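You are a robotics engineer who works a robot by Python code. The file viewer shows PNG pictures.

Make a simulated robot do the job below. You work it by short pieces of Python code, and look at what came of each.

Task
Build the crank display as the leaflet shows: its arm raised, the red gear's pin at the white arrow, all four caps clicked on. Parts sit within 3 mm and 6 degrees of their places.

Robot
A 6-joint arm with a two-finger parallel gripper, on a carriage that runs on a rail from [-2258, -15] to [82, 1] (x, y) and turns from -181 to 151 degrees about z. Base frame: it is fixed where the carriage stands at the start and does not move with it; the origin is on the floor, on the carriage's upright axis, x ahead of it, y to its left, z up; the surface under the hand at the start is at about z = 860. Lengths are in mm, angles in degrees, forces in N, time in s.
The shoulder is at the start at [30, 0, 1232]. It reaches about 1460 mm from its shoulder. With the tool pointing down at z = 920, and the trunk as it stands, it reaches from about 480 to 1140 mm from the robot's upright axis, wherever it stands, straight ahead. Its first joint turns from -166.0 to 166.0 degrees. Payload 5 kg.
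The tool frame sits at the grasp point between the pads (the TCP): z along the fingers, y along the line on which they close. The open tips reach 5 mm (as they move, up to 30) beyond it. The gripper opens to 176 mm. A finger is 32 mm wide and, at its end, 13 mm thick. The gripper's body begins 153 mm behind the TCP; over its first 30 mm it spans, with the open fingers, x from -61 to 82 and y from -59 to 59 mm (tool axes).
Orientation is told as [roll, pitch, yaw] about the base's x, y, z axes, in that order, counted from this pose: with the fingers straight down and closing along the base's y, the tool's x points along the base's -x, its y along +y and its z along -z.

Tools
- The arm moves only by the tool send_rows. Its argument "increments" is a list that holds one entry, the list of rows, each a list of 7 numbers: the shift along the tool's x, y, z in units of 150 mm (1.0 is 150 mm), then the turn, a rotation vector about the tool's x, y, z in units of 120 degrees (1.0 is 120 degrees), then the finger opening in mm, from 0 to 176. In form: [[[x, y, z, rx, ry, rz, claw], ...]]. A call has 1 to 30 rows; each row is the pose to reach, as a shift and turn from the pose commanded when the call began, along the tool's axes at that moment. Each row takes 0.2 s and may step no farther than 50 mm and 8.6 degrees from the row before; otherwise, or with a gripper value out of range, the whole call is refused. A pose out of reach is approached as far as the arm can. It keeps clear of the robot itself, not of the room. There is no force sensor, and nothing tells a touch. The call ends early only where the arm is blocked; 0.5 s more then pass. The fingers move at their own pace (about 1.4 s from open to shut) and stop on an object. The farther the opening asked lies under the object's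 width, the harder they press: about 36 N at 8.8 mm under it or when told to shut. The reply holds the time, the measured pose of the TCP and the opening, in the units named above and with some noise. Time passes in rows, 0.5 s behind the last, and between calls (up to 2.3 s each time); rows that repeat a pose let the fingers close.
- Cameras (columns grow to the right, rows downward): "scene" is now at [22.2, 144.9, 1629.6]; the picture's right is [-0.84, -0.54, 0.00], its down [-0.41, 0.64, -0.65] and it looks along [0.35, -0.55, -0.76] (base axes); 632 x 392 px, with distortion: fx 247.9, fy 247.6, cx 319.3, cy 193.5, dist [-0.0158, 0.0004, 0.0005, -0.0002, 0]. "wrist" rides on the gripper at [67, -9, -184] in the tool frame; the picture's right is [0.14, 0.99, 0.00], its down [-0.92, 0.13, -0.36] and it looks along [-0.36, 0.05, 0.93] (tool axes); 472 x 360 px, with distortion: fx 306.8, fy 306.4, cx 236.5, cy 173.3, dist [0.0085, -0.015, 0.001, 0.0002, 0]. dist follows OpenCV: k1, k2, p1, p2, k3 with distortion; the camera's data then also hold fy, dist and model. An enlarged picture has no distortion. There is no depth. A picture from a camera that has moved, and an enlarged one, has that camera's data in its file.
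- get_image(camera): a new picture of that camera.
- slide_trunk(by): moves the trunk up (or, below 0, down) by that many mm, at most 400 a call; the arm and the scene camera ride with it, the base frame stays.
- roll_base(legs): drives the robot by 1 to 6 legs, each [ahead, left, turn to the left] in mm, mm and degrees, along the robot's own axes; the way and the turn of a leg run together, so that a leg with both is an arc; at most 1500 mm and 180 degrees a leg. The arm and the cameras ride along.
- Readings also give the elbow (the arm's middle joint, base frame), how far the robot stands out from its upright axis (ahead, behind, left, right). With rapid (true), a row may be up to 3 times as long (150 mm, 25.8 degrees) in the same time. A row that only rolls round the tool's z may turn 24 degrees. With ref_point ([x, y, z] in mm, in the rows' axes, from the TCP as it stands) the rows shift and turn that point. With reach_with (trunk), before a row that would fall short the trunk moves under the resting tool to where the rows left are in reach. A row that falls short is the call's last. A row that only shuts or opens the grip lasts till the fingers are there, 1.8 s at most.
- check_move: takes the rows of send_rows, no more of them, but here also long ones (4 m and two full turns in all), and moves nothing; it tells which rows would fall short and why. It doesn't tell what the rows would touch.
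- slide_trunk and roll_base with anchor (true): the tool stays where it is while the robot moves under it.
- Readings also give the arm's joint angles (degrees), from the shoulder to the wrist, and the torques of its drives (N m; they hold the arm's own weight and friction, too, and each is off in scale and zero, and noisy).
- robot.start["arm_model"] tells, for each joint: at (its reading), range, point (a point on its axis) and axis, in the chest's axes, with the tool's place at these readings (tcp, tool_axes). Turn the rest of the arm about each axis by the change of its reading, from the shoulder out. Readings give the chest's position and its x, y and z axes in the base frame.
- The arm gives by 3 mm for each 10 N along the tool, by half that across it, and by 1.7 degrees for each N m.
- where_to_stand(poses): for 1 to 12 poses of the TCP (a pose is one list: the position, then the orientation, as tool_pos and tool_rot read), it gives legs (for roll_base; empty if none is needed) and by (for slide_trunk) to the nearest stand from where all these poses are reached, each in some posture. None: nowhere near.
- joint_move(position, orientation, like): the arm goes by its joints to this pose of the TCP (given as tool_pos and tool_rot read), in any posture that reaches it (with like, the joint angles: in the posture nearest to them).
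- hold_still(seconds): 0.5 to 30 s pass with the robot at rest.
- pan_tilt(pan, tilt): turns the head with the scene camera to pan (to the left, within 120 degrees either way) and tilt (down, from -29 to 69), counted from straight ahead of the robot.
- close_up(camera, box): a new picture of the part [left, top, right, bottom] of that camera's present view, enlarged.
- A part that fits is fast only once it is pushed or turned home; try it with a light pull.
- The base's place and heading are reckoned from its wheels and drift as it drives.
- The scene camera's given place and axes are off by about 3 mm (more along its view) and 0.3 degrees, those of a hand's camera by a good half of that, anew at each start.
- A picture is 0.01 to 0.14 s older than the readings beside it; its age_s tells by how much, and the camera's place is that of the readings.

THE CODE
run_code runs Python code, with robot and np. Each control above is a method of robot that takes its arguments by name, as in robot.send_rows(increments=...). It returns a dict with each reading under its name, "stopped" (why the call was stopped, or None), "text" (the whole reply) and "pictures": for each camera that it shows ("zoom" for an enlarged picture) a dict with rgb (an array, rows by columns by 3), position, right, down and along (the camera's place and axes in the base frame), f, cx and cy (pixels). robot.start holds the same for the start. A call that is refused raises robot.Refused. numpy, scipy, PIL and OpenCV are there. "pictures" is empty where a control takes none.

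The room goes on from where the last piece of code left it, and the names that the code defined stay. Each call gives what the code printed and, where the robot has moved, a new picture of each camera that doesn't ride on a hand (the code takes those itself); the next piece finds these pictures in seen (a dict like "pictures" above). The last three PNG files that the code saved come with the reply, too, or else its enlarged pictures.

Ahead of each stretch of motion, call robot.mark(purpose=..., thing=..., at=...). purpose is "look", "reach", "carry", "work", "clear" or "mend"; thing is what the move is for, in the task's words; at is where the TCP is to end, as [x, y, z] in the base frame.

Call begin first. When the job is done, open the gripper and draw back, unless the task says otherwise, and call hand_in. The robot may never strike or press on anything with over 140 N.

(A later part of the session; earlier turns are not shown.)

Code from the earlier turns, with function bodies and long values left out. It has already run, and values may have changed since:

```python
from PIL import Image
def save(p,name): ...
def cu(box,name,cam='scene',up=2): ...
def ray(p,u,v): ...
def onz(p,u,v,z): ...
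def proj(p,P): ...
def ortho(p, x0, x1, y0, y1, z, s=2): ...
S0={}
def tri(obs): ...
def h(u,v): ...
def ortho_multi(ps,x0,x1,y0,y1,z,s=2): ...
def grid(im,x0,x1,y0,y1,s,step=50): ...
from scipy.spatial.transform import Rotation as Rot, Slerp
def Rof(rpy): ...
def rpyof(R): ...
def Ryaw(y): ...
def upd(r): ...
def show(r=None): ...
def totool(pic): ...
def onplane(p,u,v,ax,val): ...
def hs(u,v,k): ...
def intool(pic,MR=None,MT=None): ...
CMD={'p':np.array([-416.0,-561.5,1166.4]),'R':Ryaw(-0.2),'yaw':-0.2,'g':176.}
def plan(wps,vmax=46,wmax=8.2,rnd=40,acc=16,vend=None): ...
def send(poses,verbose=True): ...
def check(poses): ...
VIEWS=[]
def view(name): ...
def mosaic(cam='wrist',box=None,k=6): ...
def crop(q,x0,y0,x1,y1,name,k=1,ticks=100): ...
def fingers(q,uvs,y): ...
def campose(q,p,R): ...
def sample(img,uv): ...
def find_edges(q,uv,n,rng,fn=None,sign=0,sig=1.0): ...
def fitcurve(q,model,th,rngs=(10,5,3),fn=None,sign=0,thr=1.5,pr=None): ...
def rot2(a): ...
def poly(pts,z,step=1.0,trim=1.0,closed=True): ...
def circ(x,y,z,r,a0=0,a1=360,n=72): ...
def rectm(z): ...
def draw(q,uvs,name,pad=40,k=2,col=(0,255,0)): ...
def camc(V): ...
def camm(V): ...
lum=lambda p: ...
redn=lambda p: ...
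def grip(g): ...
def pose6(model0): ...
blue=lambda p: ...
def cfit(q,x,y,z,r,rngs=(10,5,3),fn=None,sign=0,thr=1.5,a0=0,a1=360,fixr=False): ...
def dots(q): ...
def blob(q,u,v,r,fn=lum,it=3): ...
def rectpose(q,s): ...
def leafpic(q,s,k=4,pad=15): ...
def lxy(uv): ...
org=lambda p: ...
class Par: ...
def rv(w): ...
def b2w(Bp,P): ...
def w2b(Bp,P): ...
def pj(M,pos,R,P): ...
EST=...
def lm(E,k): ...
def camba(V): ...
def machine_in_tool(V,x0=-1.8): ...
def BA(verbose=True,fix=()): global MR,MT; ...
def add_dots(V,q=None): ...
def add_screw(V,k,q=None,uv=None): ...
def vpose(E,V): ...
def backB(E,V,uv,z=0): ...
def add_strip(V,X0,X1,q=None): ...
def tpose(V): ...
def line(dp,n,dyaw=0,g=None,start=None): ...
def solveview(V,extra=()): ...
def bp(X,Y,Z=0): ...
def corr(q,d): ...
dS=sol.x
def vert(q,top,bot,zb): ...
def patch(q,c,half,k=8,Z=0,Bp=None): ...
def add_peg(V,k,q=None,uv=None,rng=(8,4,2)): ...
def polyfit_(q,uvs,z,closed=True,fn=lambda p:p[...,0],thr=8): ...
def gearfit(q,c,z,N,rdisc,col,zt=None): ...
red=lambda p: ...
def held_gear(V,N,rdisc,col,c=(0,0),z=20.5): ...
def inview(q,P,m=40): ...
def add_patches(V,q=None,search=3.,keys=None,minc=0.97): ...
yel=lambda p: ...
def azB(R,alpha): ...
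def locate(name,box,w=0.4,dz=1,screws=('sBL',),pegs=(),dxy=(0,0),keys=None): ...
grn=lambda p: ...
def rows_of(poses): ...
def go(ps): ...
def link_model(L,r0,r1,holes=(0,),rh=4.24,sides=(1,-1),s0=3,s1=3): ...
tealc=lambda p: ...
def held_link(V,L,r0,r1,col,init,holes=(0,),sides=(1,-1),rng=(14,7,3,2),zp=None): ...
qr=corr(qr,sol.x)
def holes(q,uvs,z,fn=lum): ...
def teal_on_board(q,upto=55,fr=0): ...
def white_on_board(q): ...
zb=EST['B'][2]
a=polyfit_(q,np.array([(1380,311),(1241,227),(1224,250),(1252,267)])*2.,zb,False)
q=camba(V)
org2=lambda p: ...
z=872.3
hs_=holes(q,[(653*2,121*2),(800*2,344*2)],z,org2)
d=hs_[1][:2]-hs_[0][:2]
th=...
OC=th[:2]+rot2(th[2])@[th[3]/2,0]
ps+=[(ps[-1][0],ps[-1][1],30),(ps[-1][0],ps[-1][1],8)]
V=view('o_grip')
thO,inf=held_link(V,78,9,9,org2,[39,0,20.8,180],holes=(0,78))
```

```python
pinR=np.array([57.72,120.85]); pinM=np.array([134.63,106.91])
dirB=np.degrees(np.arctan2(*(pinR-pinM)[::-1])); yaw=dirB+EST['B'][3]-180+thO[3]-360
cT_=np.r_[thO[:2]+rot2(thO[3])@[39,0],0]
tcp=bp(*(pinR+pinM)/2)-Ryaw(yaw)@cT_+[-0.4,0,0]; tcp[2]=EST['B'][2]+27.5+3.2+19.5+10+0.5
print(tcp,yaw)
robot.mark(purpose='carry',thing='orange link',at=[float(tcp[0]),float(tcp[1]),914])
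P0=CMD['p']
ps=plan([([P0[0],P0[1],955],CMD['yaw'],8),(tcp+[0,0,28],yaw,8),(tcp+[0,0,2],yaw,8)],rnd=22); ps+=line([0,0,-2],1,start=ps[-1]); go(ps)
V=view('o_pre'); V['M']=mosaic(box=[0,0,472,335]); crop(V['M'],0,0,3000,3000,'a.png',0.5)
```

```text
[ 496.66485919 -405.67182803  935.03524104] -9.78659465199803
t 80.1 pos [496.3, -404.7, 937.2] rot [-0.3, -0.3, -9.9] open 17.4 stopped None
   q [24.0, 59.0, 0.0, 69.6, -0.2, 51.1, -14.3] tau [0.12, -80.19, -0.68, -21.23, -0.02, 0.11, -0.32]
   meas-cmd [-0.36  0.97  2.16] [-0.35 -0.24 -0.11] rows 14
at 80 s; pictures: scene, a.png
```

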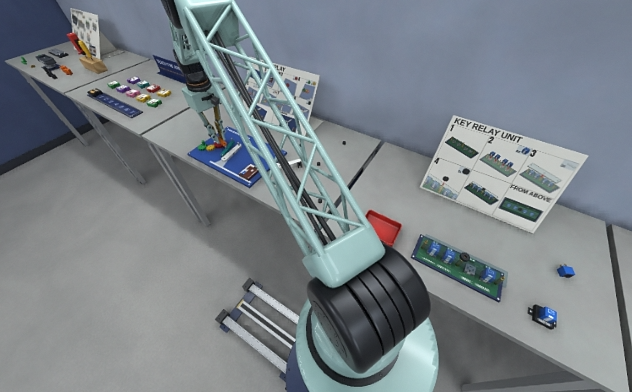

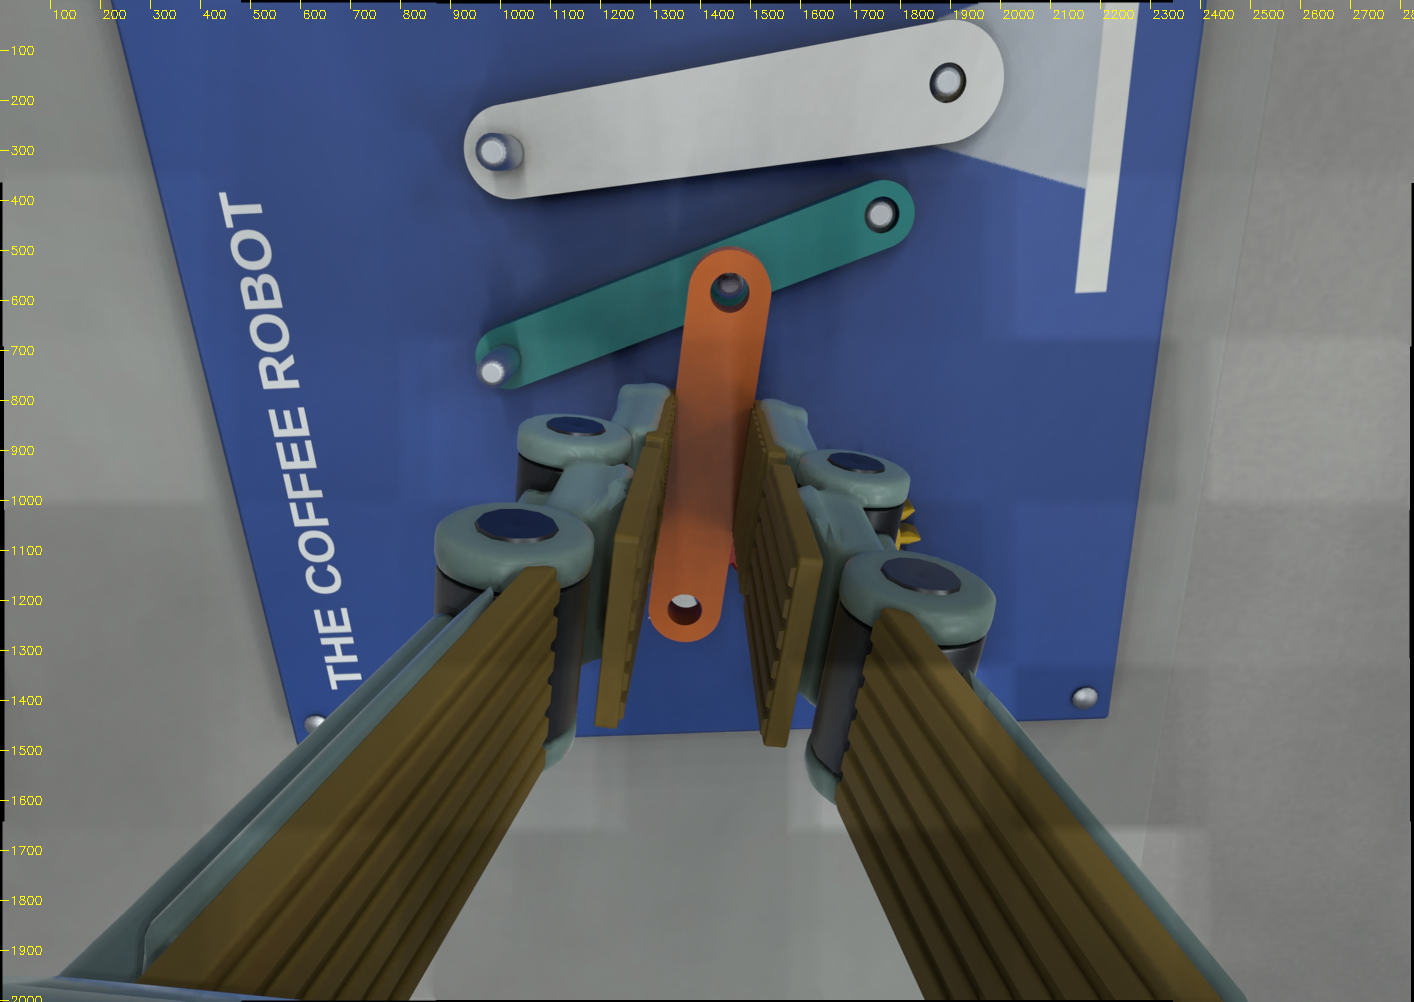

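```python
V['obs']={}; V['w']=0.5; add_patches(V); add_screw(V,'sBL')
solveview(V); q=camba(V)
for k,uv in V['obs'].items(): print(k,(proj(q,lm(EST,k))-uv).round(1),end=' ')
print()
th,inf=held_link(V,78.1,9,9,org2,[40.1,0,19,180],holes=(0,78.1))
P,R=tpose(V)
def heldpt(P,R,th,loc):
    Rl=Rot.from_rotvec([th[4],th[5],0],degrees=True).as_matrix()@Rot.from_euler('z',th[3],degrees=True).as_matrix()
    return w2b(EST['B'],P+R@(th[:3]+Rl@np.array(loc,float)))
print('holes',heldpt(P,R,th,[0,0,10]).round(2),heldpt(P,R,th,[78.1,0,10]).round(2))
tw,i=white_on_board(q); tt,i2=teal_on_board(q,101)
Bp=EST['B']; print('teal pins',w2b(Bp,np.r_[tt[:2]+rot2(tt[2])@[40.05,0],0])[:2],w2b(Bp,np.r_[tt[:2]+rot2(tt[2])@[101.5,0],0])[:2],'white pin',w2b(Bp,np.r_[tw[:2]+rot2(tw[2])@[104.9,0],0])[:2])
for nm,uv in(('M',(730,285)),('T',(491,372)),('W',(492,152))):
    c=onz(q,uv[0]*2,uv[1]*2,Bp[2]+27.5); t,i=cfit(q,c[0],c[1],c[2],2.3,(4,2),fn=lum); print(nm,w2b(Bp,np.r_[t[:2],0])[:2].round(2),t[2].round(2),i['frac'])
Vr=[v for v in VIEWS if v['name']=='w_rel'][0]
hole,disc,phw,uvs=gearfit(camba(Vr),lm(EST,'pR'),Bp[2]+10,20,22.77,red,Bp[2]+8.5); print('red centre',w2b(Bp,np.r_[disc[:2],0])[:2],'teeth',(phw-Bp[3])%18+162)
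crop(V['M'],1340,480,1580,680,'a.png',4,ticks=50)
```

```text
x0 [1.52 1.55] 0.988; x1 [1.4  1.44] 0.995; x2 [1.19 1.34] 0.995; x3 [1.08 1.28] 0.996; x4 [0.77 1.2 ] 0.995; t0 [0.89 0.3 ] 0.998; stL [0.9  0.31] 0.997; 
sBL [ 589.87 -290.6     4.12] 0.63 1.0
view [ 0.46 -0.22  0.96 -0.26 -0.23 -0.1 ] +- [0.06 0.11 0.05 0.06 0.05 0.01] max res 1.1
x0 [-0.3 -0.2] x1 [0.  0.2] x2 [ 0.2 -0.1] x3 [0.2 0.3] x4 [-0.1 -0.1] t0 [-0.   0.1] stL [ 0.  -0.3] sBL [ 0.2 -0. ] 
held [ 40.13  -0.02  18.73 179.93  -0.02   0.41] 0.39 0.82
holes [134.47 107.26  32.74] [ 57.62 121.16  32.55]
white [175.76  54.25] 95.78 0.4763146646776598 0.996031746031746
teal [147.09  68.85] 107.97 0.30496995099911395 0.9069767441860465
teal pins [134.73226161 106.94220623] [115.77680192 165.39554701] white pin [165.19762679 158.61339952]
M [134.76 106.85] 2.27 0.9027777777777778
T [115.95 165.12] 2.38 0.8888888888888888
W [165.22 158.57] 2.35 1.0
hole [ 516.03 -408.96    4.23] 0.1 1.0
disc [ 516.01 -408.96   22.73] 0.41 0.82
tooth phase [8.19 8.16] pitch 18.0
red centre [ 76.17177537 117.51829959] teeth 169.7285322861992
at 80 s; pictures: a.png
```

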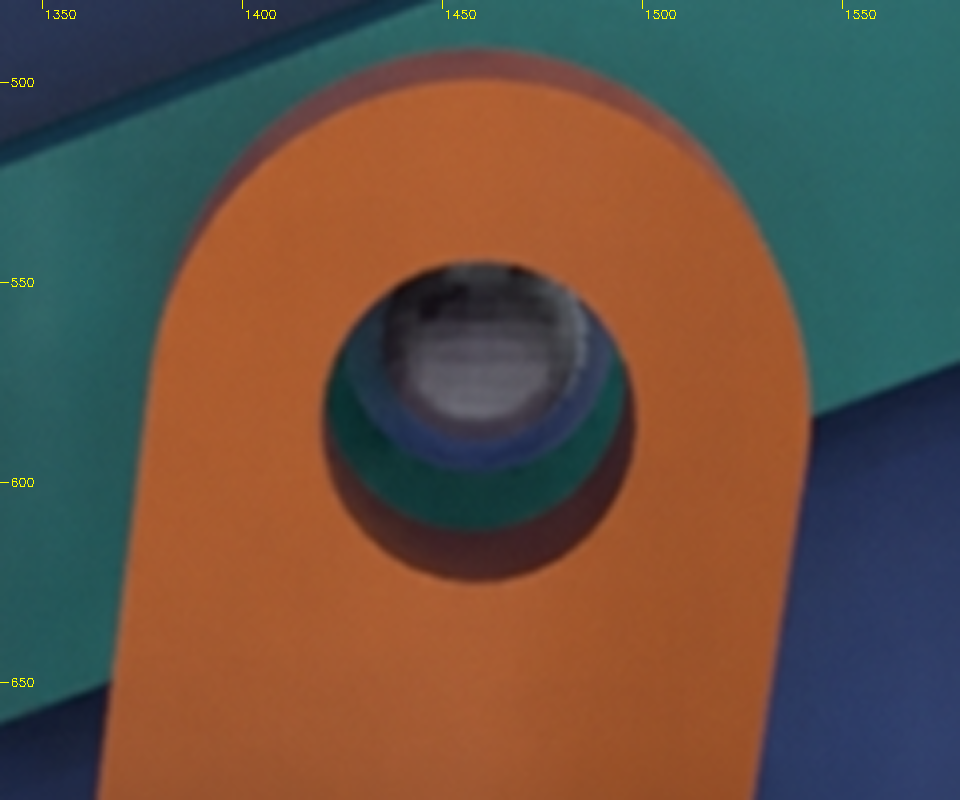

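```python
ps=line([-0.2,0.33,-3],1); ps+=line([0,0,-20.2],6,start=ps[-1]); send(ps)
V=locate('o_in',[0,0,472,290],screws=('sBL',))
th,inf=held_link(V,78.1,9,9,org2,[40.1,0,19,180],holes=(0,78.1)); P,R=tpose(V)
print('holes',heldpt(P,R,th,[0,0,10]).round(2),heldpt(P,R,th,[78.1,0,10]).round(2))
crop(V['M'],800,0,2000,1400,'a.png',0.9)
```

```text
t 81.7 pos [496.6, -404.9, 915.2] rot [-0.4, -0.1, -10.0] open 17.4 stopped None
   q [23.9, 60.4, 0.0, 69.3, -0.3, 50.1, -14.0] tau [-1.95, -81.41, -1.02, -21.58, 0.22, -1.24, -0.56]
   meas-cmd [0.14 0.44 3.36] [-0.41 -0.03 -0.21] rows 7
x0 [1.75 0.86] 0.972; x1 [1.67 0.82] 0.995; x2 [1.55 0.74] 0.997; x3 [1.47 0.69] 0.994; x4 [1.28 0.67] 0.995; a2 [1.74 0.24] 0.999; t0 [ 1.63 -0.17] 0.999; stL [ 1.61 -0.11] 0.997; 
sBL [ 589.61 -290.58    4.13] 0.65 0.8472222222222222
view [ 1.37  0.12  1.62 -0.26  0.03 -0.15] +- [0.04 0.06 0.04 0.04 0.04 0.01] max res 0.9
held [ 40.16  -0.05  18.42 179.9   -0.01   0.66] 0.54 0.68
holes [133.95 106.56  10.69] [ 57.11 120.5    9.81]
at 82 s; pictures: scene, a.png
```

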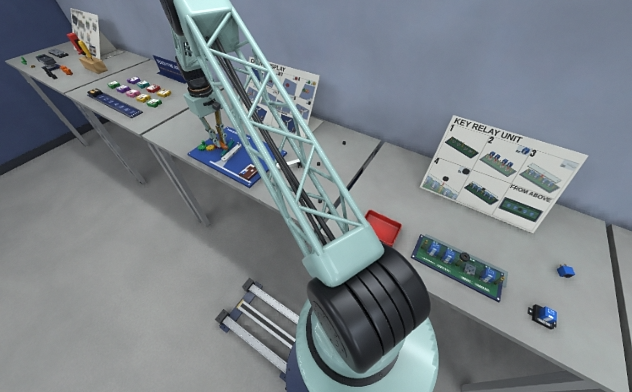

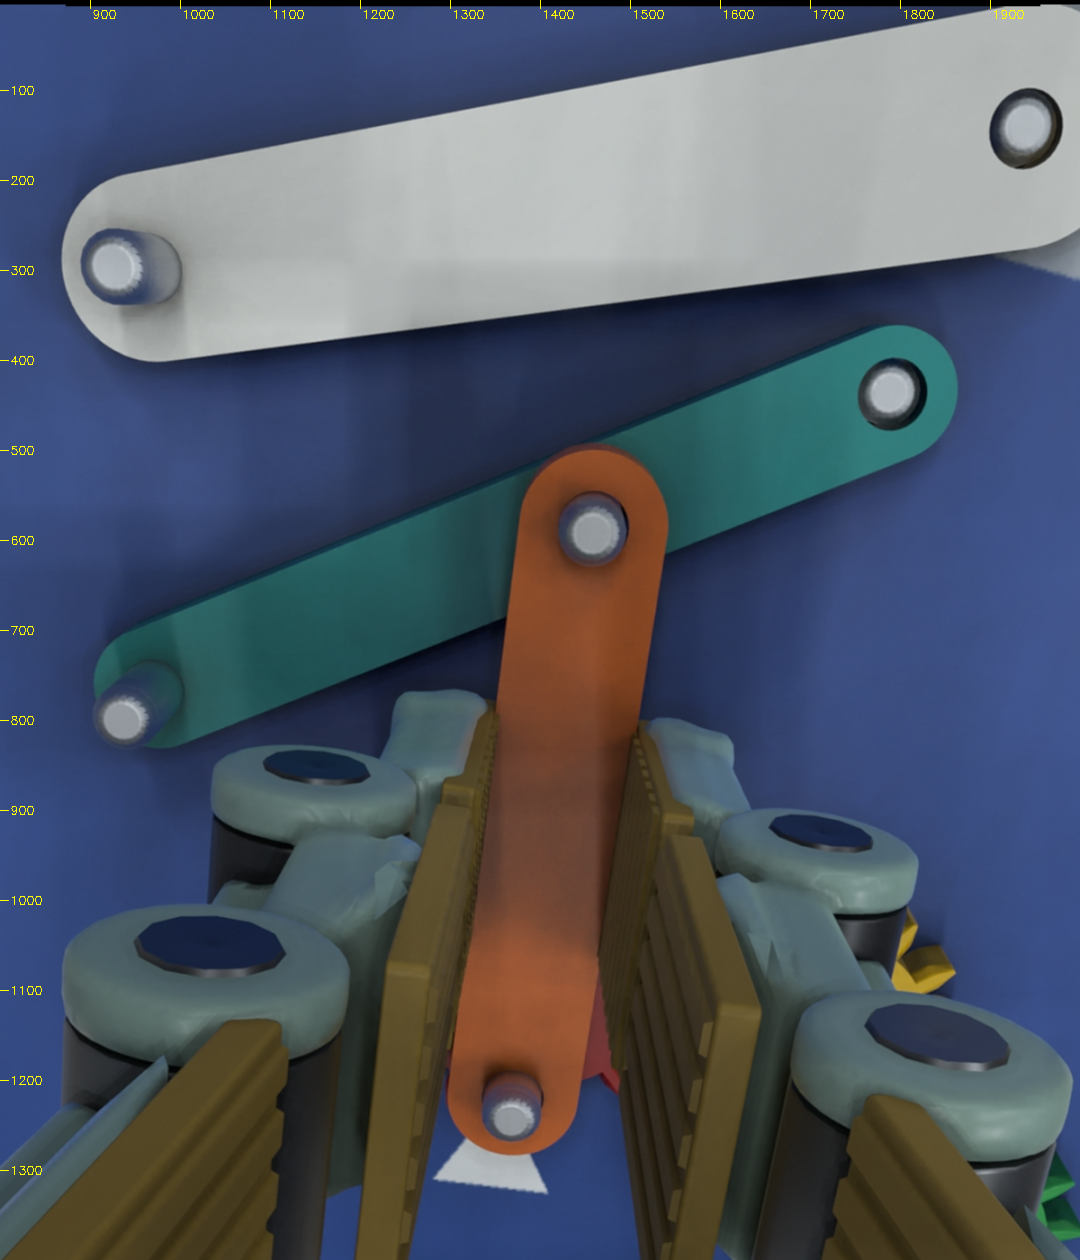

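```python
def pins_now(V):
    q=camba(V); tw,i=white_on_board(q); tt,i2=teal_on_board(q,101); Bp=EST['B']
    M_=w2b(Bp,np.r_[tt[:2]+rot2(tt[2])@[40.05,0],0])[:2]; T_=w2b(Bp,np.r_[tt[:2]+rot2(tt[2])@[101.4,0],0])[:2]; W_=w2b(Bp,np.r_[tw[:2]+rot2(tw[2])@[104.9,0],0])[:2]
    print('M',M_.round(2),'T',T_.round(2),'W',W_.round(2),'T-W',np.linalg.norm(T_-W_).round(2)); return M_,T_,W_
pins_now(V)
q=camba(V)
for nm,uv in(('M',(593,531)),('T',(123,719)),('W',(114,265)),('R',(511,1117))):
    c=onz(q,800+uv[0]/0.9,uv[1]/0.9,Bp[2]+27.5); t,i=cfit(q,c[0],c[1],c[2],2.3,(4,2),fn=lum); print(nm,w2b(Bp,np.r_[t[:2],0])[:2].round(2),t[2].round(2),i['frac'])
Image.fromarray(draw(q,[inf['uv']],None,pad=40,k=1.3)).save('a.png')
```

```text
white [175.73  54.24] 95.77 0.4676864909861909 0.9563492063492064
teal [146.82  68.92] 108.37 0.5558610301049732 0.6395348837209303
M [134.2  106.93] T [114.86 165.15] W [165.18 158.6 ] T-W 50.74
M [134.02 106.83] 2.34 1.0
T [114.29 164.72] 2.38 0.9166666666666666
W [165.17 158.55] 2.36 1.0
R [ 57.74 120.1 ] 2.64 0.7777777777777778
at 82 s; pictures: a.png
```

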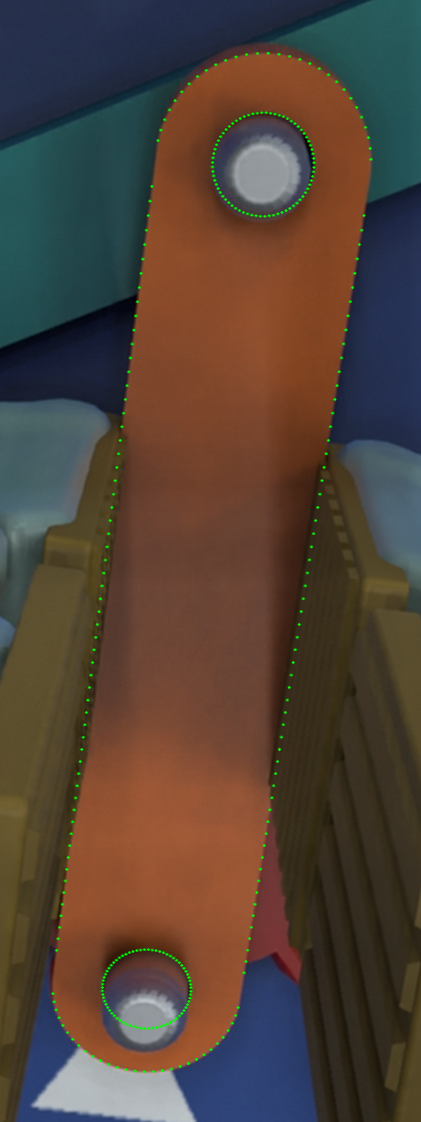

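```python
P0=CMD['p'].copy(); y0=CMD['yaw']
send([(P0+[-1.5,-0.45,1.2],y0,8),(P0+[-1.5,-0.45,1.2],y0,8)])
def pintops(V,est):
    q=camba(V); Bp=EST['B']; out={}
    for nm,xy in est.items():
        c=b2w(Bp,[xy[0],xy[1],27.5])
        if not inview(q,c): continue
        uv=blob(q,*proj(q,c),26); c=onz(q,*uv,c[2])
        t,i=cfit(q,c[0],c[1],c[2],2.3,(5,3,2),fn=lum); out[nm]=w2b(Bp,np.r_[t[:2],0])[:2]; print(nm,out[nm].round(2),t[2].round(2),round(i['frac'],2),end='; ')
    print(); return out
V=locate('o_in2',[0,0,472,290],screws=('sBL',))
PT=pintops(V,dict(M=(134.4,106.9),T=(115,165),W=(165.2,158.6),R=(57.7,120.5))); print(np.linalg.norm(PT['T']-PT['W']))
th,inf=held_link(V,78.1,9,9,org2,[40.1,0,19,180],holes=(0,)); P,R=tpose(V)
print('holes',heldpt(P,R,th,[0,0,10]).round(2),heldpt(P,R,th,[78.1,0,10]).round(2))
crop(V['M'],800,0,2000,1400,'a.png',0.6)
```

```text
t 82.3 pos [494.7, -403.7, 914.5] rot [-0.2, -0.3, -10.0] open 17.4 stopped None
   q [24.0, 60.2, 0.0, 69.8, -0.2, 49.7, -14.3] tau [1.47, -82.28, 1.9, -20.33, 0.07, -0.07, -0.65]
   meas-cmd [-0.26  2.09  1.46] [-0.25 -0.26 -0.21] rows 2
x1 [1.63 0.55] 0.997; x2 [1.56 0.46] 0.995; x3 [1.54 0.37] 0.998; x4 [1.47 0.33] 0.996; a1 [1.64 0.46] 0.982; a2 [1.6 0.4] 0.999; t0 [1.81 0.64] 0.999; stL [1.66 0.68] 0.997; 
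sBL [ 589.88 -290.09    4.17] 0.79 0.9861111111111112
view [ 1.56 -0.16  0.6  -0.22 -0.18 -0.1 ] +- [0.04 0.06 0.04 0.04 0.04 0.01] max res 1.1
M [134.9 106.8] 2.7 0.69; T [115.42 165.25] 2.38 0.94; W [165.17 158.61] 2.35 1.0; R [ 58.3  120.66] 2.67 0.83; 
50.19399557109691
held [ 40.19  -0.05  18.22 179.91  -0.     0.7 ] 0.36 0.69
holes [135.2  107.3   10.93] [ 58.35 121.17  10.27]
at 82 s; pictures: scene, a.png
```

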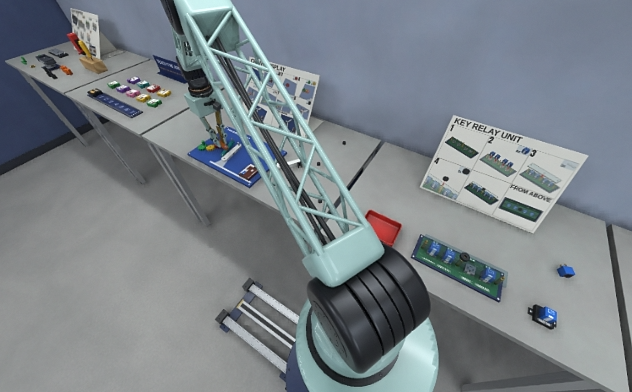

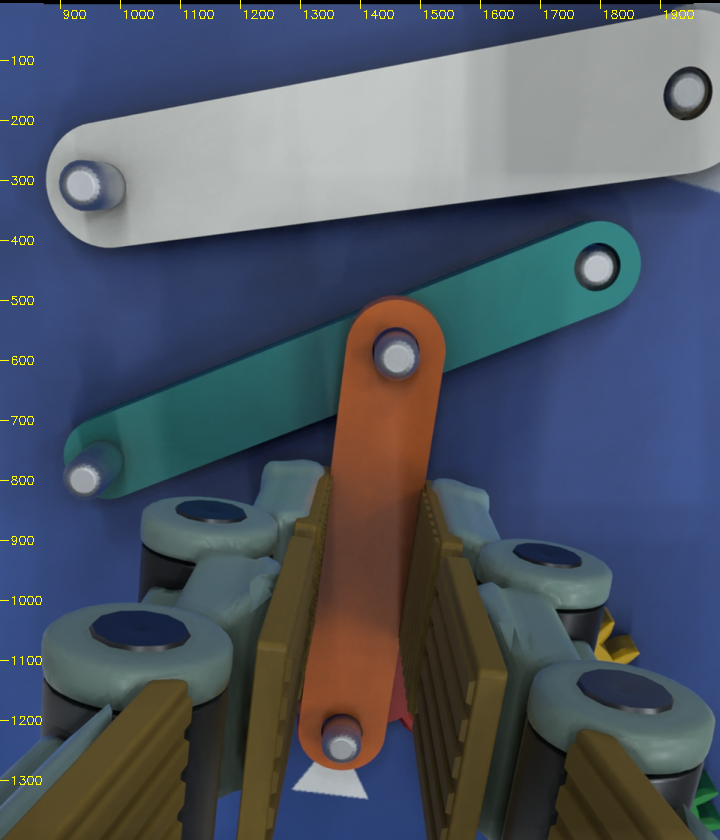

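```python
robot.mark(purpose='clear',thing='orange link',at=[495,-406,955])
P0=CMD['p'].copy(); y0=CMD['yaw']
send([(P0+[0,0,0.5],y0,8),(P0+[0,0,0.5],y0,28)])
robot.mark(purpose='reach',thing='bent arm',at=[148,-485,897])
ps=plan([([P0[0],P0[1],962],y0,28),([148,-485,955],-123.2,36),([148,-485,930],-123.2,36)],rnd=22); go(ps)
V=view('b_lo'); V['M']=mosaic(box=[60,0,472,335]); crop(V['M'],0,0,3000,3000,'a.png',0.6)
```

```text
t 83.2 pos [494.7, -403.9, 914.4] rot [-0.2, -0.3, -10.0] open 27.6 stopped None
   q [24.0, 60.2, 0.0, 69.8, -0.2, 49.7, -14.3] tau [1.1, -82.78, -1.08, -19.3, 0.1, -0.07, -0.27]
   meas-cmd [-0.26  1.89  0.86] [-0.25 -0.26 -0.21] rows 2
t 87.4 pos [148.9, -483.8, 931.0] rot [0.0, 0.2, -123.3] open 35.8 stopped None
   q [41.4, 43.8, 0.0, 110.6, 0.4, 25.5, 81.3] tau [-1.54, -64.36, 1.36, -13.66, 0.02, -0.05, -0.5]
   meas-cmd [0.9 1.2 1. ] [ 0.17 -0.11 -0.1 ] rows 18
at 87 s; pictures: scene, a.png
```

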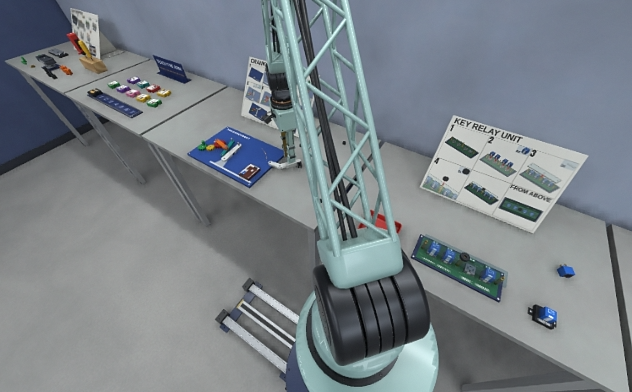

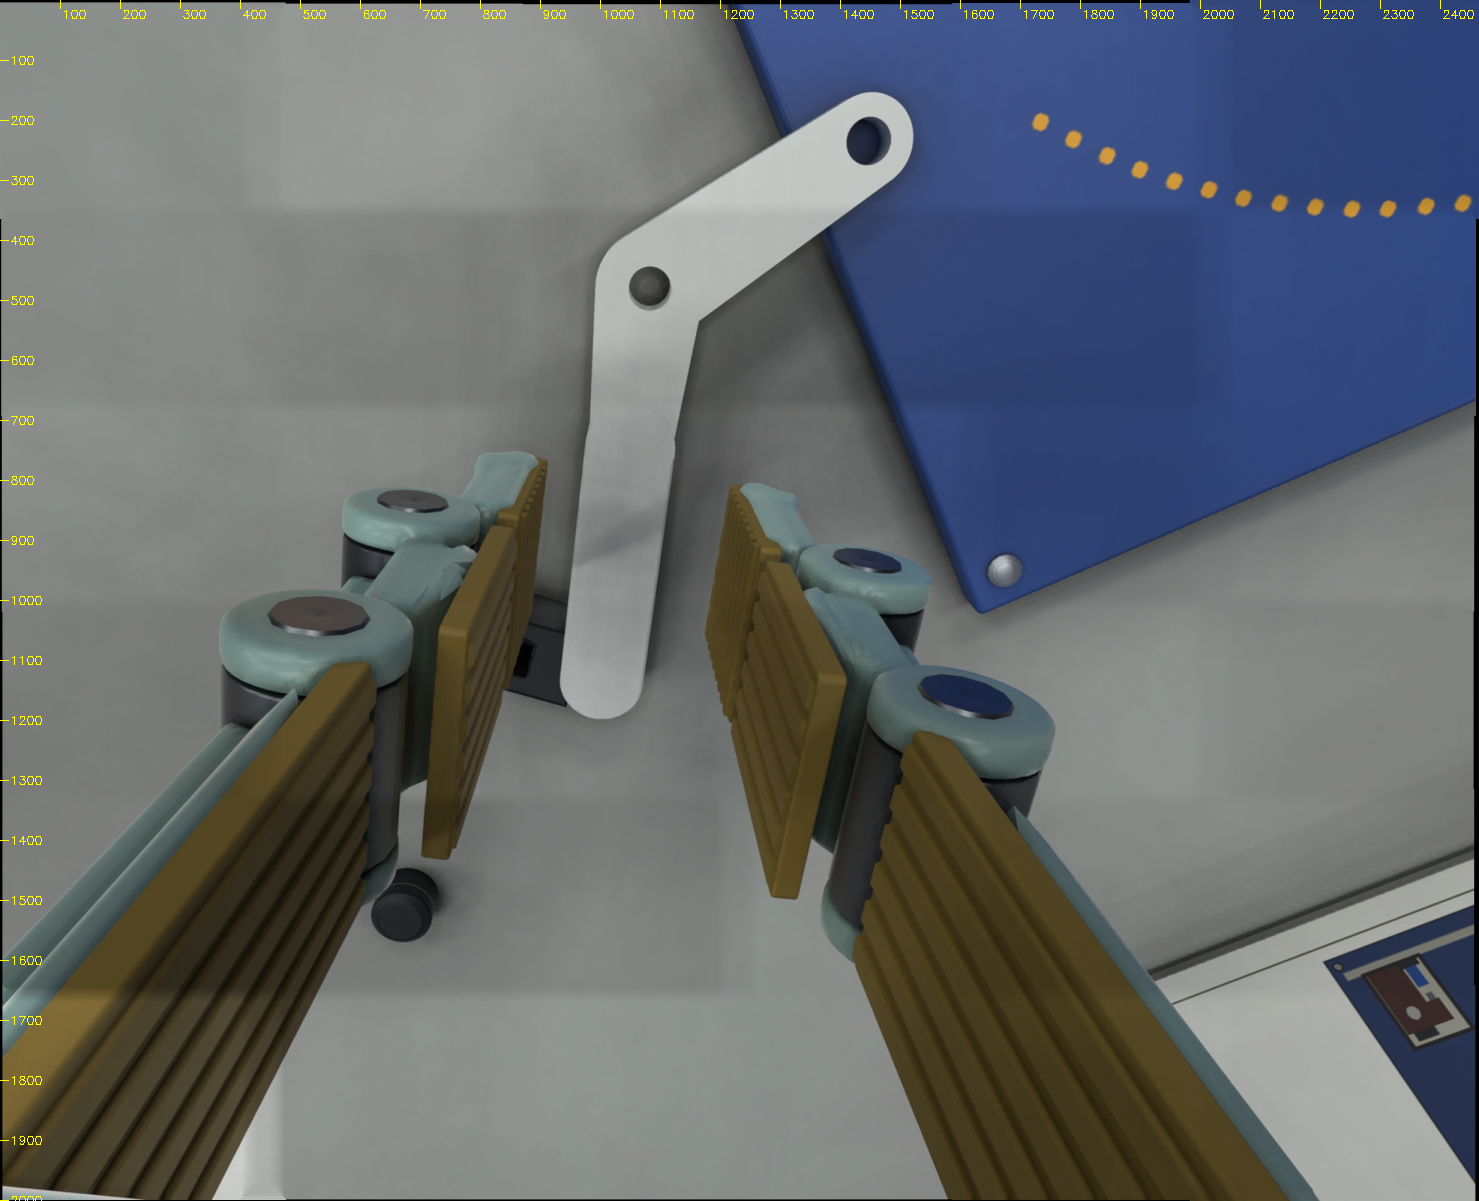

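```python
V['obs']={}; V['w']=0.7; q=camc(V)
dd=[(1041,122),(1074,139),(1107,156),(1140,170),(1174,181),(1209,190),(1243,198),(1279,203),(1315,207),(1352,209),(1388,209),(1426,206)]
for i,uv in enumerate(dd):
    P=onz(q,*np.array(uv)/0.6,zb); t,i_=cfit(q,P[0],P[1],zb,1.6,(3,2),fn=blue); V['obs']['d%d'%(12-i)]=i_['c']
add_screw(V,'sTR',q,np.array((1005,571))/0.6); solveview(V); q=camba(V); Vb=V
cen={}
for nm,uv in(('E',(649,288)),('S',(868,141))):
    c=onz(q,*np.array(uv)/0.6,883); t,i=cfit(q,c[0],c[1],883,4.24,(4,2,1.5),fn=lum); cen[nm]=i['c']; print(nm,t.round(2),i['rms'],i['frac'])
qd=corr(S0['d'],dS)
for nm,uv,uv2 in(('E',(581,653),(383,393)),('S',(387,582),(282,356))):
    c=onz(qd,*h(*uv),883); t,i=cfit(qd,c[0],c[1],883,4.24,(3,2),fn=lum)
    c=onz(qr,*h(*uv2),883); t,i2=cfit(qr,c[0],c[1],883,4.24,(3,2),fn=lum)
    print(nm,tri([(q,*cen[nm]),(qd,*i['c'])]),tri([(q,*cen[nm]),(qr,*i2['c'])]))
P,R=tpose(V); qt=intool(V['M']); z=P[2]-882.5
for nm,uv,zz in(('L1',(584,450),z),('L2',(561,680),z),('R1',(674,450),z),('R2',(643,685),z),('black top',(560,632),z+3),('black bottom',(566,602),z+20),('E',(649,288),z),('S',(868,141),z)):
    print(nm,onplane(qt,*np.array(uv)/0.6,2,zz).round(1))
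crop(V['M'],800,100,1600,1250,'a.png',1.1)
```

```text
sTR [ 220.14 -535.18    4.08] 0.47 1.0
view [ 1.01 -0.6  -0.11  0.12 -0.12 -0.11] +- [0.09 0.17 0.33 0.16 0.08 0.03] max res 0.5
E [ 173.96 -443.67    4.28] 0.3189089167749041 1.0
S [ 223.85 -437.11    4.3 ] 0.09807478813107055 1.0
E (array([ 174.00116594, -443.62470238,  883.39321174]), [np.float64(0.03942636584873992), np.float64(0.039426365848721556)]) (array([ 173.99989706, -443.60644683,  883.56052538]), [np.float64(0.038188130972634), np.float64(0.038188130972653396)])
S (array([ 223.67378009, -437.05017659,  884.25193808]), [np.float64(0.07492142003250107), np.float64(0.0749214200325069)]) (array([ 223.574979  , -437.03984043,  884.47628071]), [np.float64(0.02295584744783437), np.float64(0.02295584744780101)])
L1 [ 13.9 -11.4  47.4]
L2 [-40.3 -10.2  47.4]
R1 [16.5  7.7 47.4]
R2 [-39.    8.8  47.4]
black top [-29.7 -11.8  50.4]
black bottom [-28.5 -11.5  67.4]
E [48.7 -2.3 47.4]
S [81.5 35.8 47.4]
at 87 s; pictures: a.png
```

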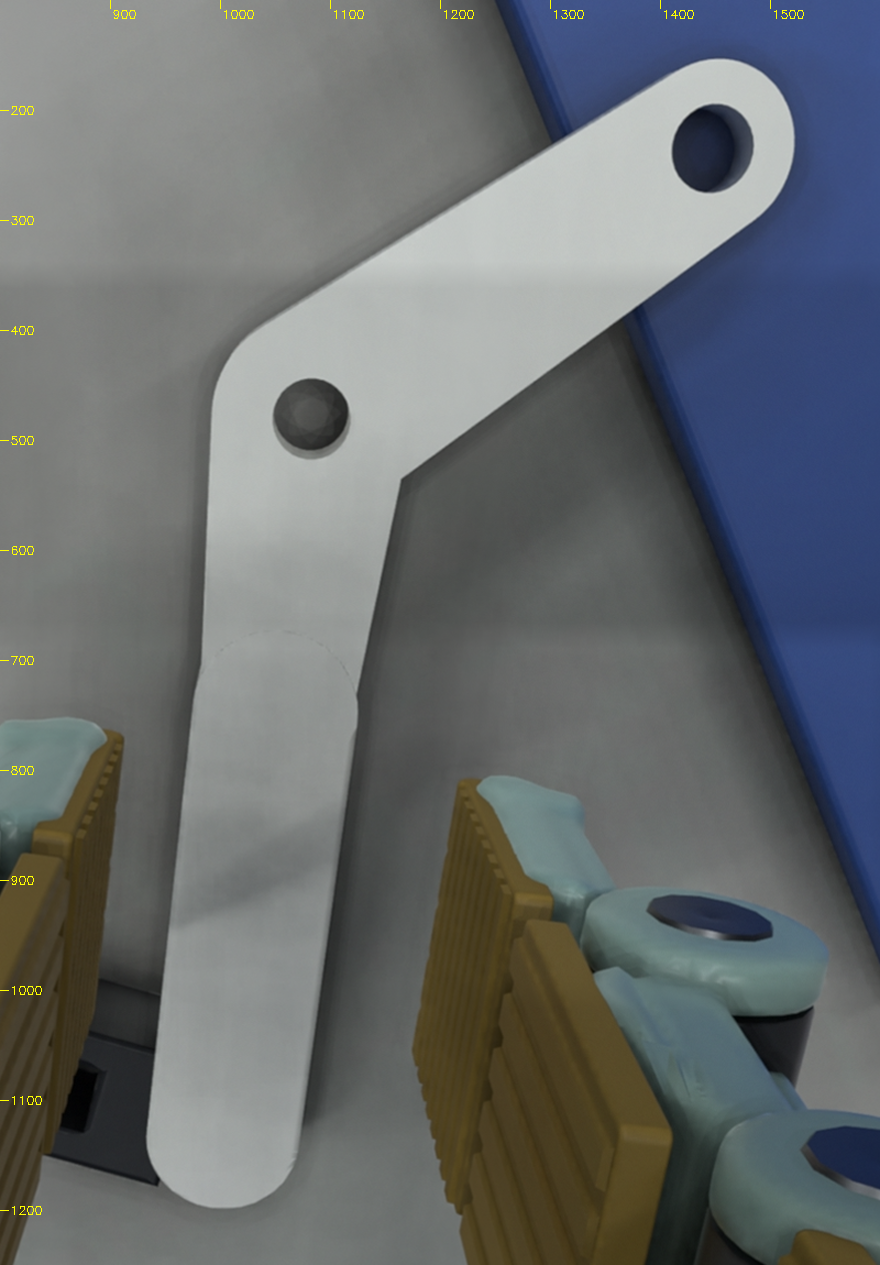

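```python
tg=CMD['p']+CMD['R']@[-0.5,-1.4,47.4-14.5]
ps=plan([(tg,-122.1,31)],acc=12); ps+=[(ps[-1][0],ps[-1][1],31),(ps[-1][0],ps[-1][1],8)]
go(ps)
V=view('b_grip'); V['M']=mosaic(box=[170,0,345,240]); crop(V['M'],0,0,3000,3000,'a.png',0.9)
```

```text
t 89.1 pos [147.7, -483.5, 897.0] rot [0.5, 0.0, -122.2] open 19.4 stopped None
   q [41.3, 46.4, 0.0, 111.1, 0.1, 22.1, 80.6] tau [-0.28, -65.84, -0.3, -11.68, -0.02, 0.09, -0.53]
   meas-cmd [ 1.15  1.15 -0.1 ] [-0.27 -0.42 -0.1 ] rows 5
at 89 s; pictures: scene, a.png
```

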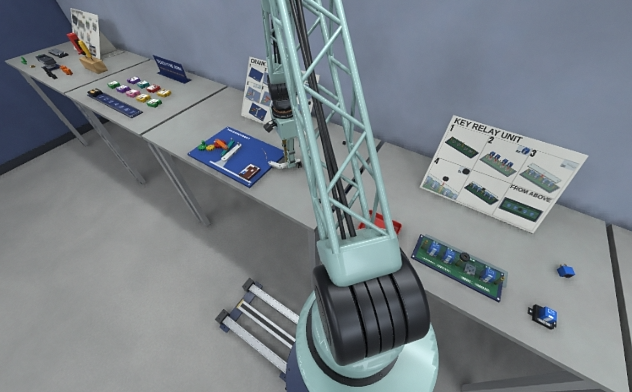

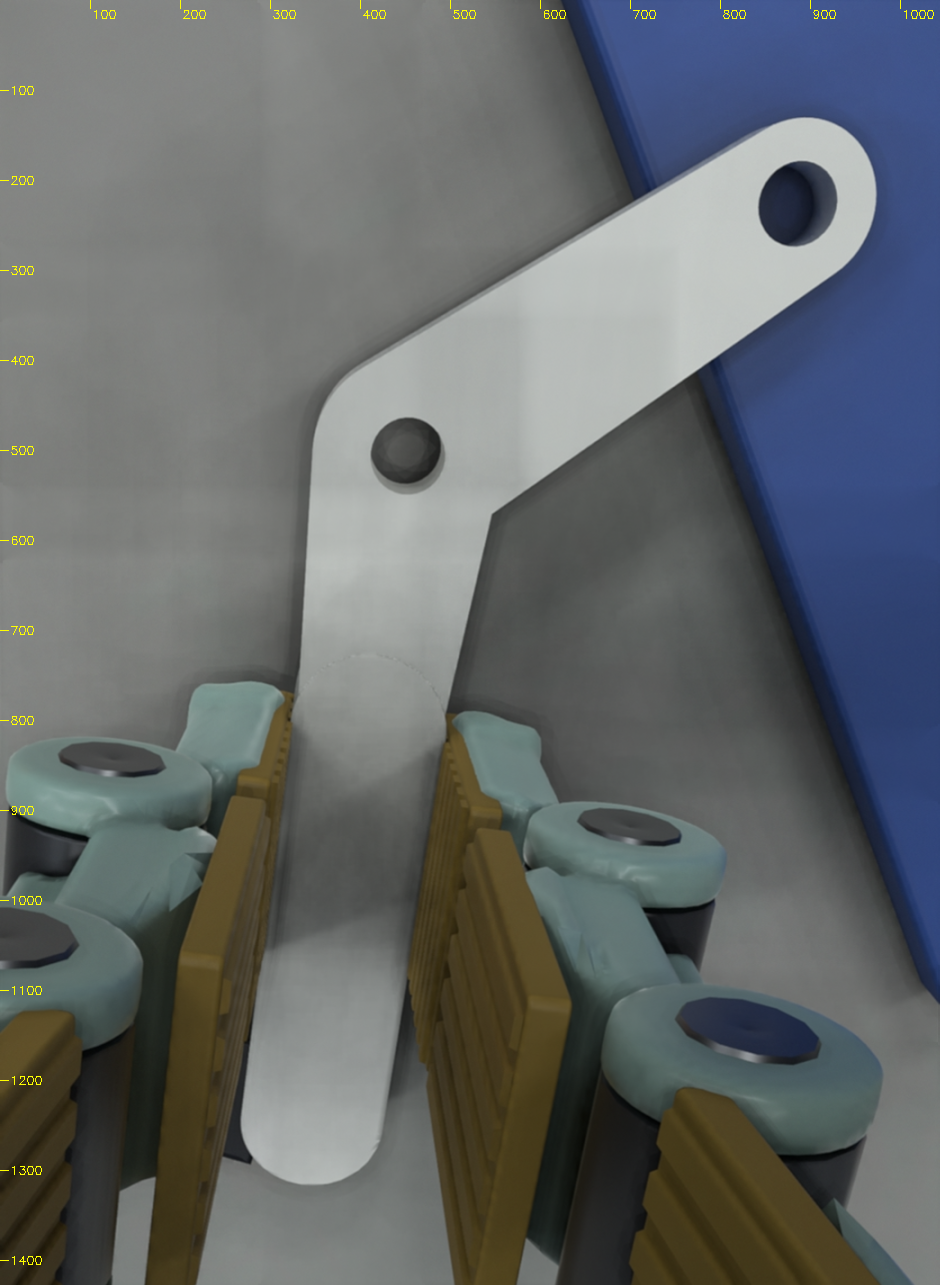

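```python
def held_bent(V,E0=(49,0),S0_=(81,38.5),z0=13.4):
    q=intool(V['M'])
    e,ie=cfit(q,E0[0],E0[1],z0,4.25,(16,8,3),fn=lum,sign=0,thr=3,fixr=True)
    # top rim only: bright face outside
    e,ie=cfit(q,e[0],e[1],z0,4.25,(4,2),fn=lambda p:np.clip(p.mean(-1)/np.percentile(p.mean(-1),90),0.7,2)*100,thr=1,fixr=False)
    s,is_=cfit(q,S0_[0],S0_[1],z0-0.3,4.25,(16,8,3),fn=lum,thr=3,fixr=True)
    s,is_=cfit(q,s[0],s[1],z0-0.3,4.25,(4,2),fn=lambda p:np.clip(p.mean(-1)/np.percentile(p.mean(-1),90),0.7,2)*100,thr=1)
    print('E',e.round(2),round(ie['frac'],2),'S',s.round(2),round(is_['frac'],2),'dist',np.linalg.norm(e[:2]-s[:2]).round(2))
    return np.r_[e[:2],z0],np.r_[s[:2],z0-0.3],[ie['uv'],is_['uv']]
qt=intool(V['M']); E0=onplane(qt,407/0.9,455/0.9,2,13.4); S0_=onplane(qt,797/0.9,203/0.9,2,13.1)
Et,St,uvs=held_bent(V,E0,S0_); draw(V['M'],uvs,'b.png',pad=40,k=2)
al=np.degrees(np.arctan2(*(St-Et)[1::-1])); dirB=np.degrees(np.arctan2(*(PT['T']-PT['W'])[::-1]))
yaw=dirB+EST['B'][3]-180+al-360
tcp=bp(*(PT['T']+PT['W'])/2)-Ryaw(yaw)@np.r_[(Et+St)[:2]/2,0]+[-0.8,0,0]; tcp[2]=EST['B'][2]+27.5+3+10+13.4
print(al,dirB,tcp,yaw)
```

```text
E [48.21  0.09  4.34] 1.0 S [80.53 38.65  4.37] 1.0 dist 50.31
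50.0280681157612 172.40049654816127 [ 391.05871295 -483.44697024  928.23524104] -137.13781929722603
at 89 s; pictures: b.png
```

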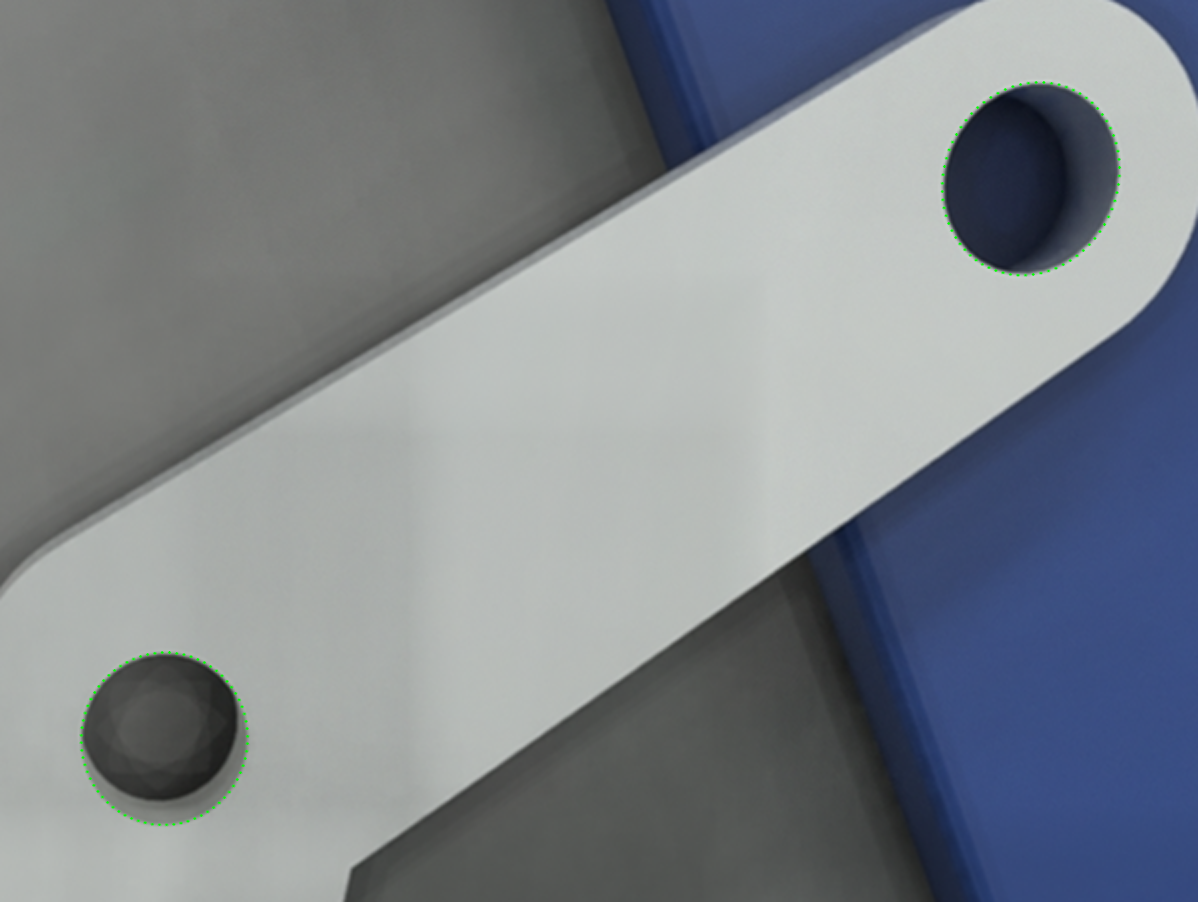

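```python
robot.mark(purpose='carry',thing='bent arm',at=[float(tcp[0]),float(tcp[1]),908])
P0=CMD['p']
ps=plan([([P0[0],P0[1],948],CMD['yaw'],8),(tcp+[0,0,24],yaw,8),(tcp+[0,0,2],yaw,8)],rnd=22); ps+=line([0,0,-2],1,start=ps[-1]); go(ps)
V=view('b_pre'); V['M']=mosaic(box=[0,0,472,335]); crop(V['M'],0,0,3000,3000,'a.png',0.5)
```

```text
t 91.4 pos [390.2, -482.1, 929.4] rot [0.3, 0.3, -137.0] open 19.4 stopped None
   q [31.2, 55.1, 0.0, 80.7, 0.1, 43.8, 105.5] tau [0.6, -77.85, -0.9, -18.48, 0.04, -0.39, -0.63]
   meas-cmd [-0.86  1.35  1.16] [-0.02 -0.42  0.14] rows 10
at 91 s; pictures: scene, a.png
```

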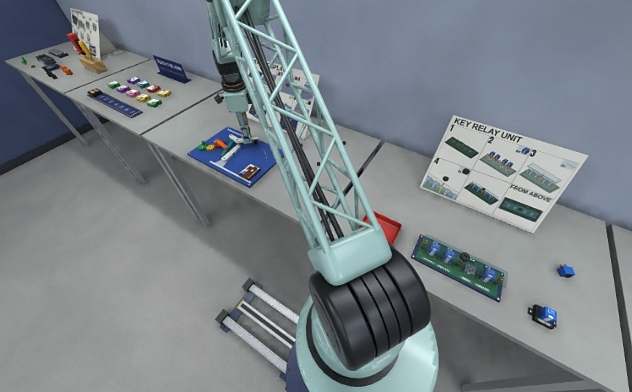

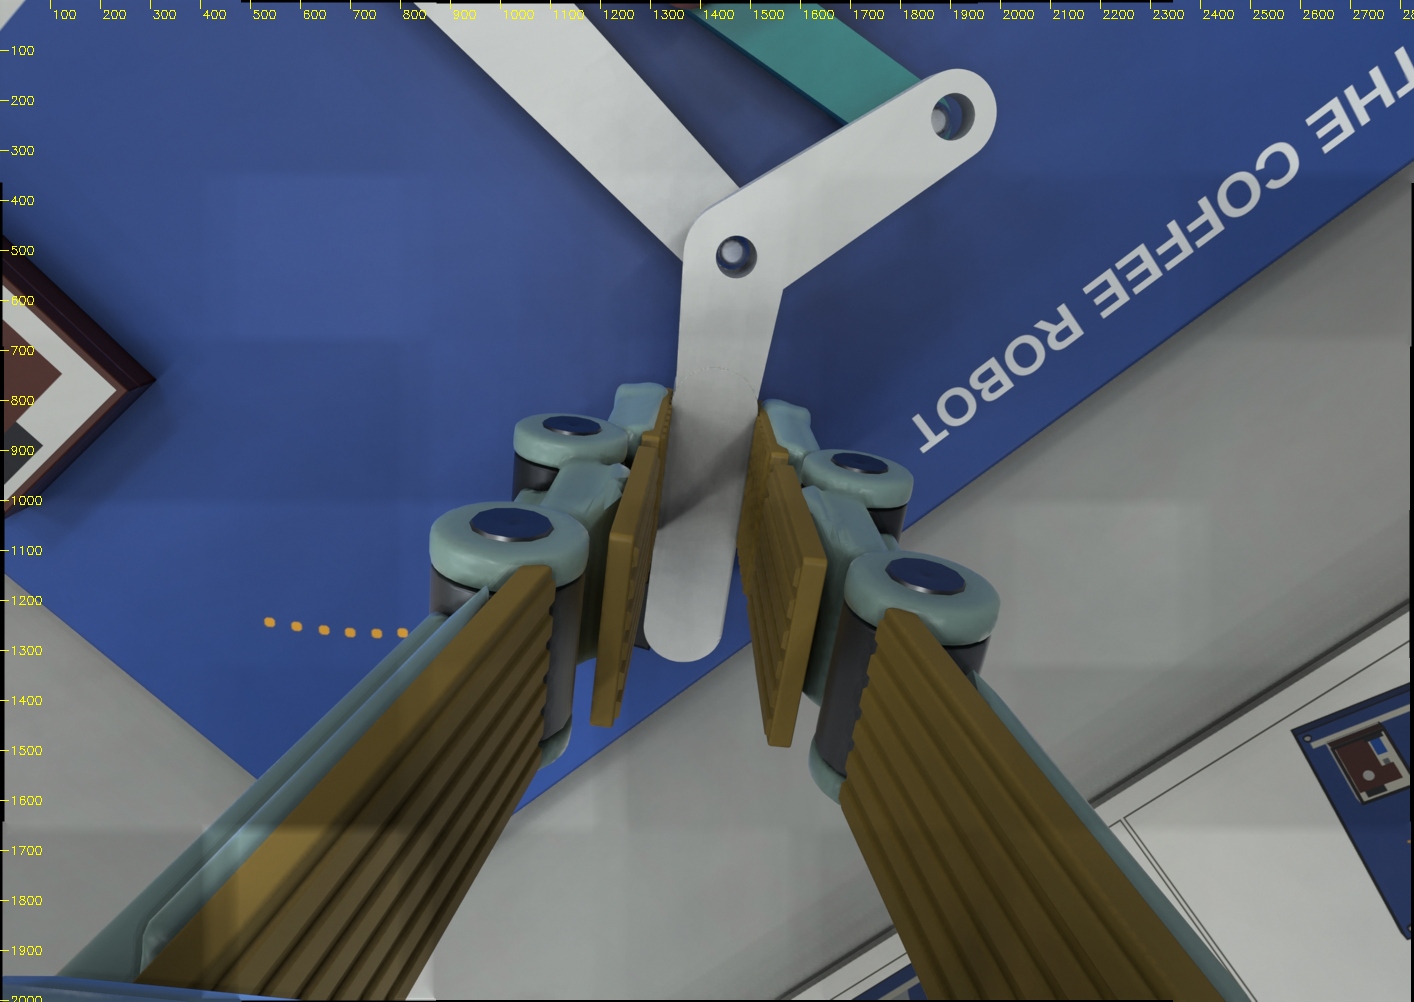

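```python
V['obs']={}; V['w']=0.6; add_patches(V); add_dots(V)
solveview(V); q=camba(V)
for k,uv in V['obs'].items(): print(k,(proj(q,lm(EST,k))-uv).round(1),end=' ')
print()
Et,St,uvs=held_bent(V,Et,St,12.8); P,R=tpose(V)
hE=w2b(EST['B'],P+R@(Et+[0,0,10])); hS=w2b(EST['B'],P+R@(St+[0,0,10])); print('holes',hE.round(2),hS.round(2),'pins before',PT['W'],PT['T'])
PT2={}
for nm,uv in(('W',(732,251)),('T',(936,119))):
    c=onz(q,uv[0]*2,uv[1]*2,Bp[2]+27.5); t,i=cfit(q,c[0],c[1],c[2],2.3,(4,2),fn=lum,fixr=True); PT2[nm]=w2b(Bp,np.r_[t[:2],0])[:2]; print(nm,PT2[nm].round(2),i['frac']); uvs.append(i['uv'][::2])
draw(V['M'],uvs,'a.png',pad=40,k=2.3);
```

```text
x1 [1.86 0.27] 0.998; x2 [1.74 0.25] 0.995; x3 [1.72 0.24] 0.998; x4 [1.61 0.29] 0.996; 
view [ 1.19 -0.42 -0.83 -0.08 -0.41  0.13] +- [0.08 0.16 0.03 0.17 0.05 0.01] max res 1.2
x1 [ 0.1 -0.1] x2 [-0.2  0. ] x3 [ 0.1 -0.2] x4 [-0.   0.3] d7 [0.1 0. ] d8 [ 0.  -0.1] d9 [ 0.1 -0. ] d10 [-0.  0.] d11 [-0.  0.] d12 [-0.1 -0. ] 
E [48.26  0.05  4.36] 1.0 S [80.53 38.48  4.35] 1.0 dist 50.18
holes [164.75 158.91  30.47] [114.99 165.39  31.14] pins before [165.17323305 158.61185773] [115.42010708 165.24990322]
W [165.15 158.59] 1.0
T [115.5  165.34] 0.5277777777777778
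at 91 s; pictures: a.png
```

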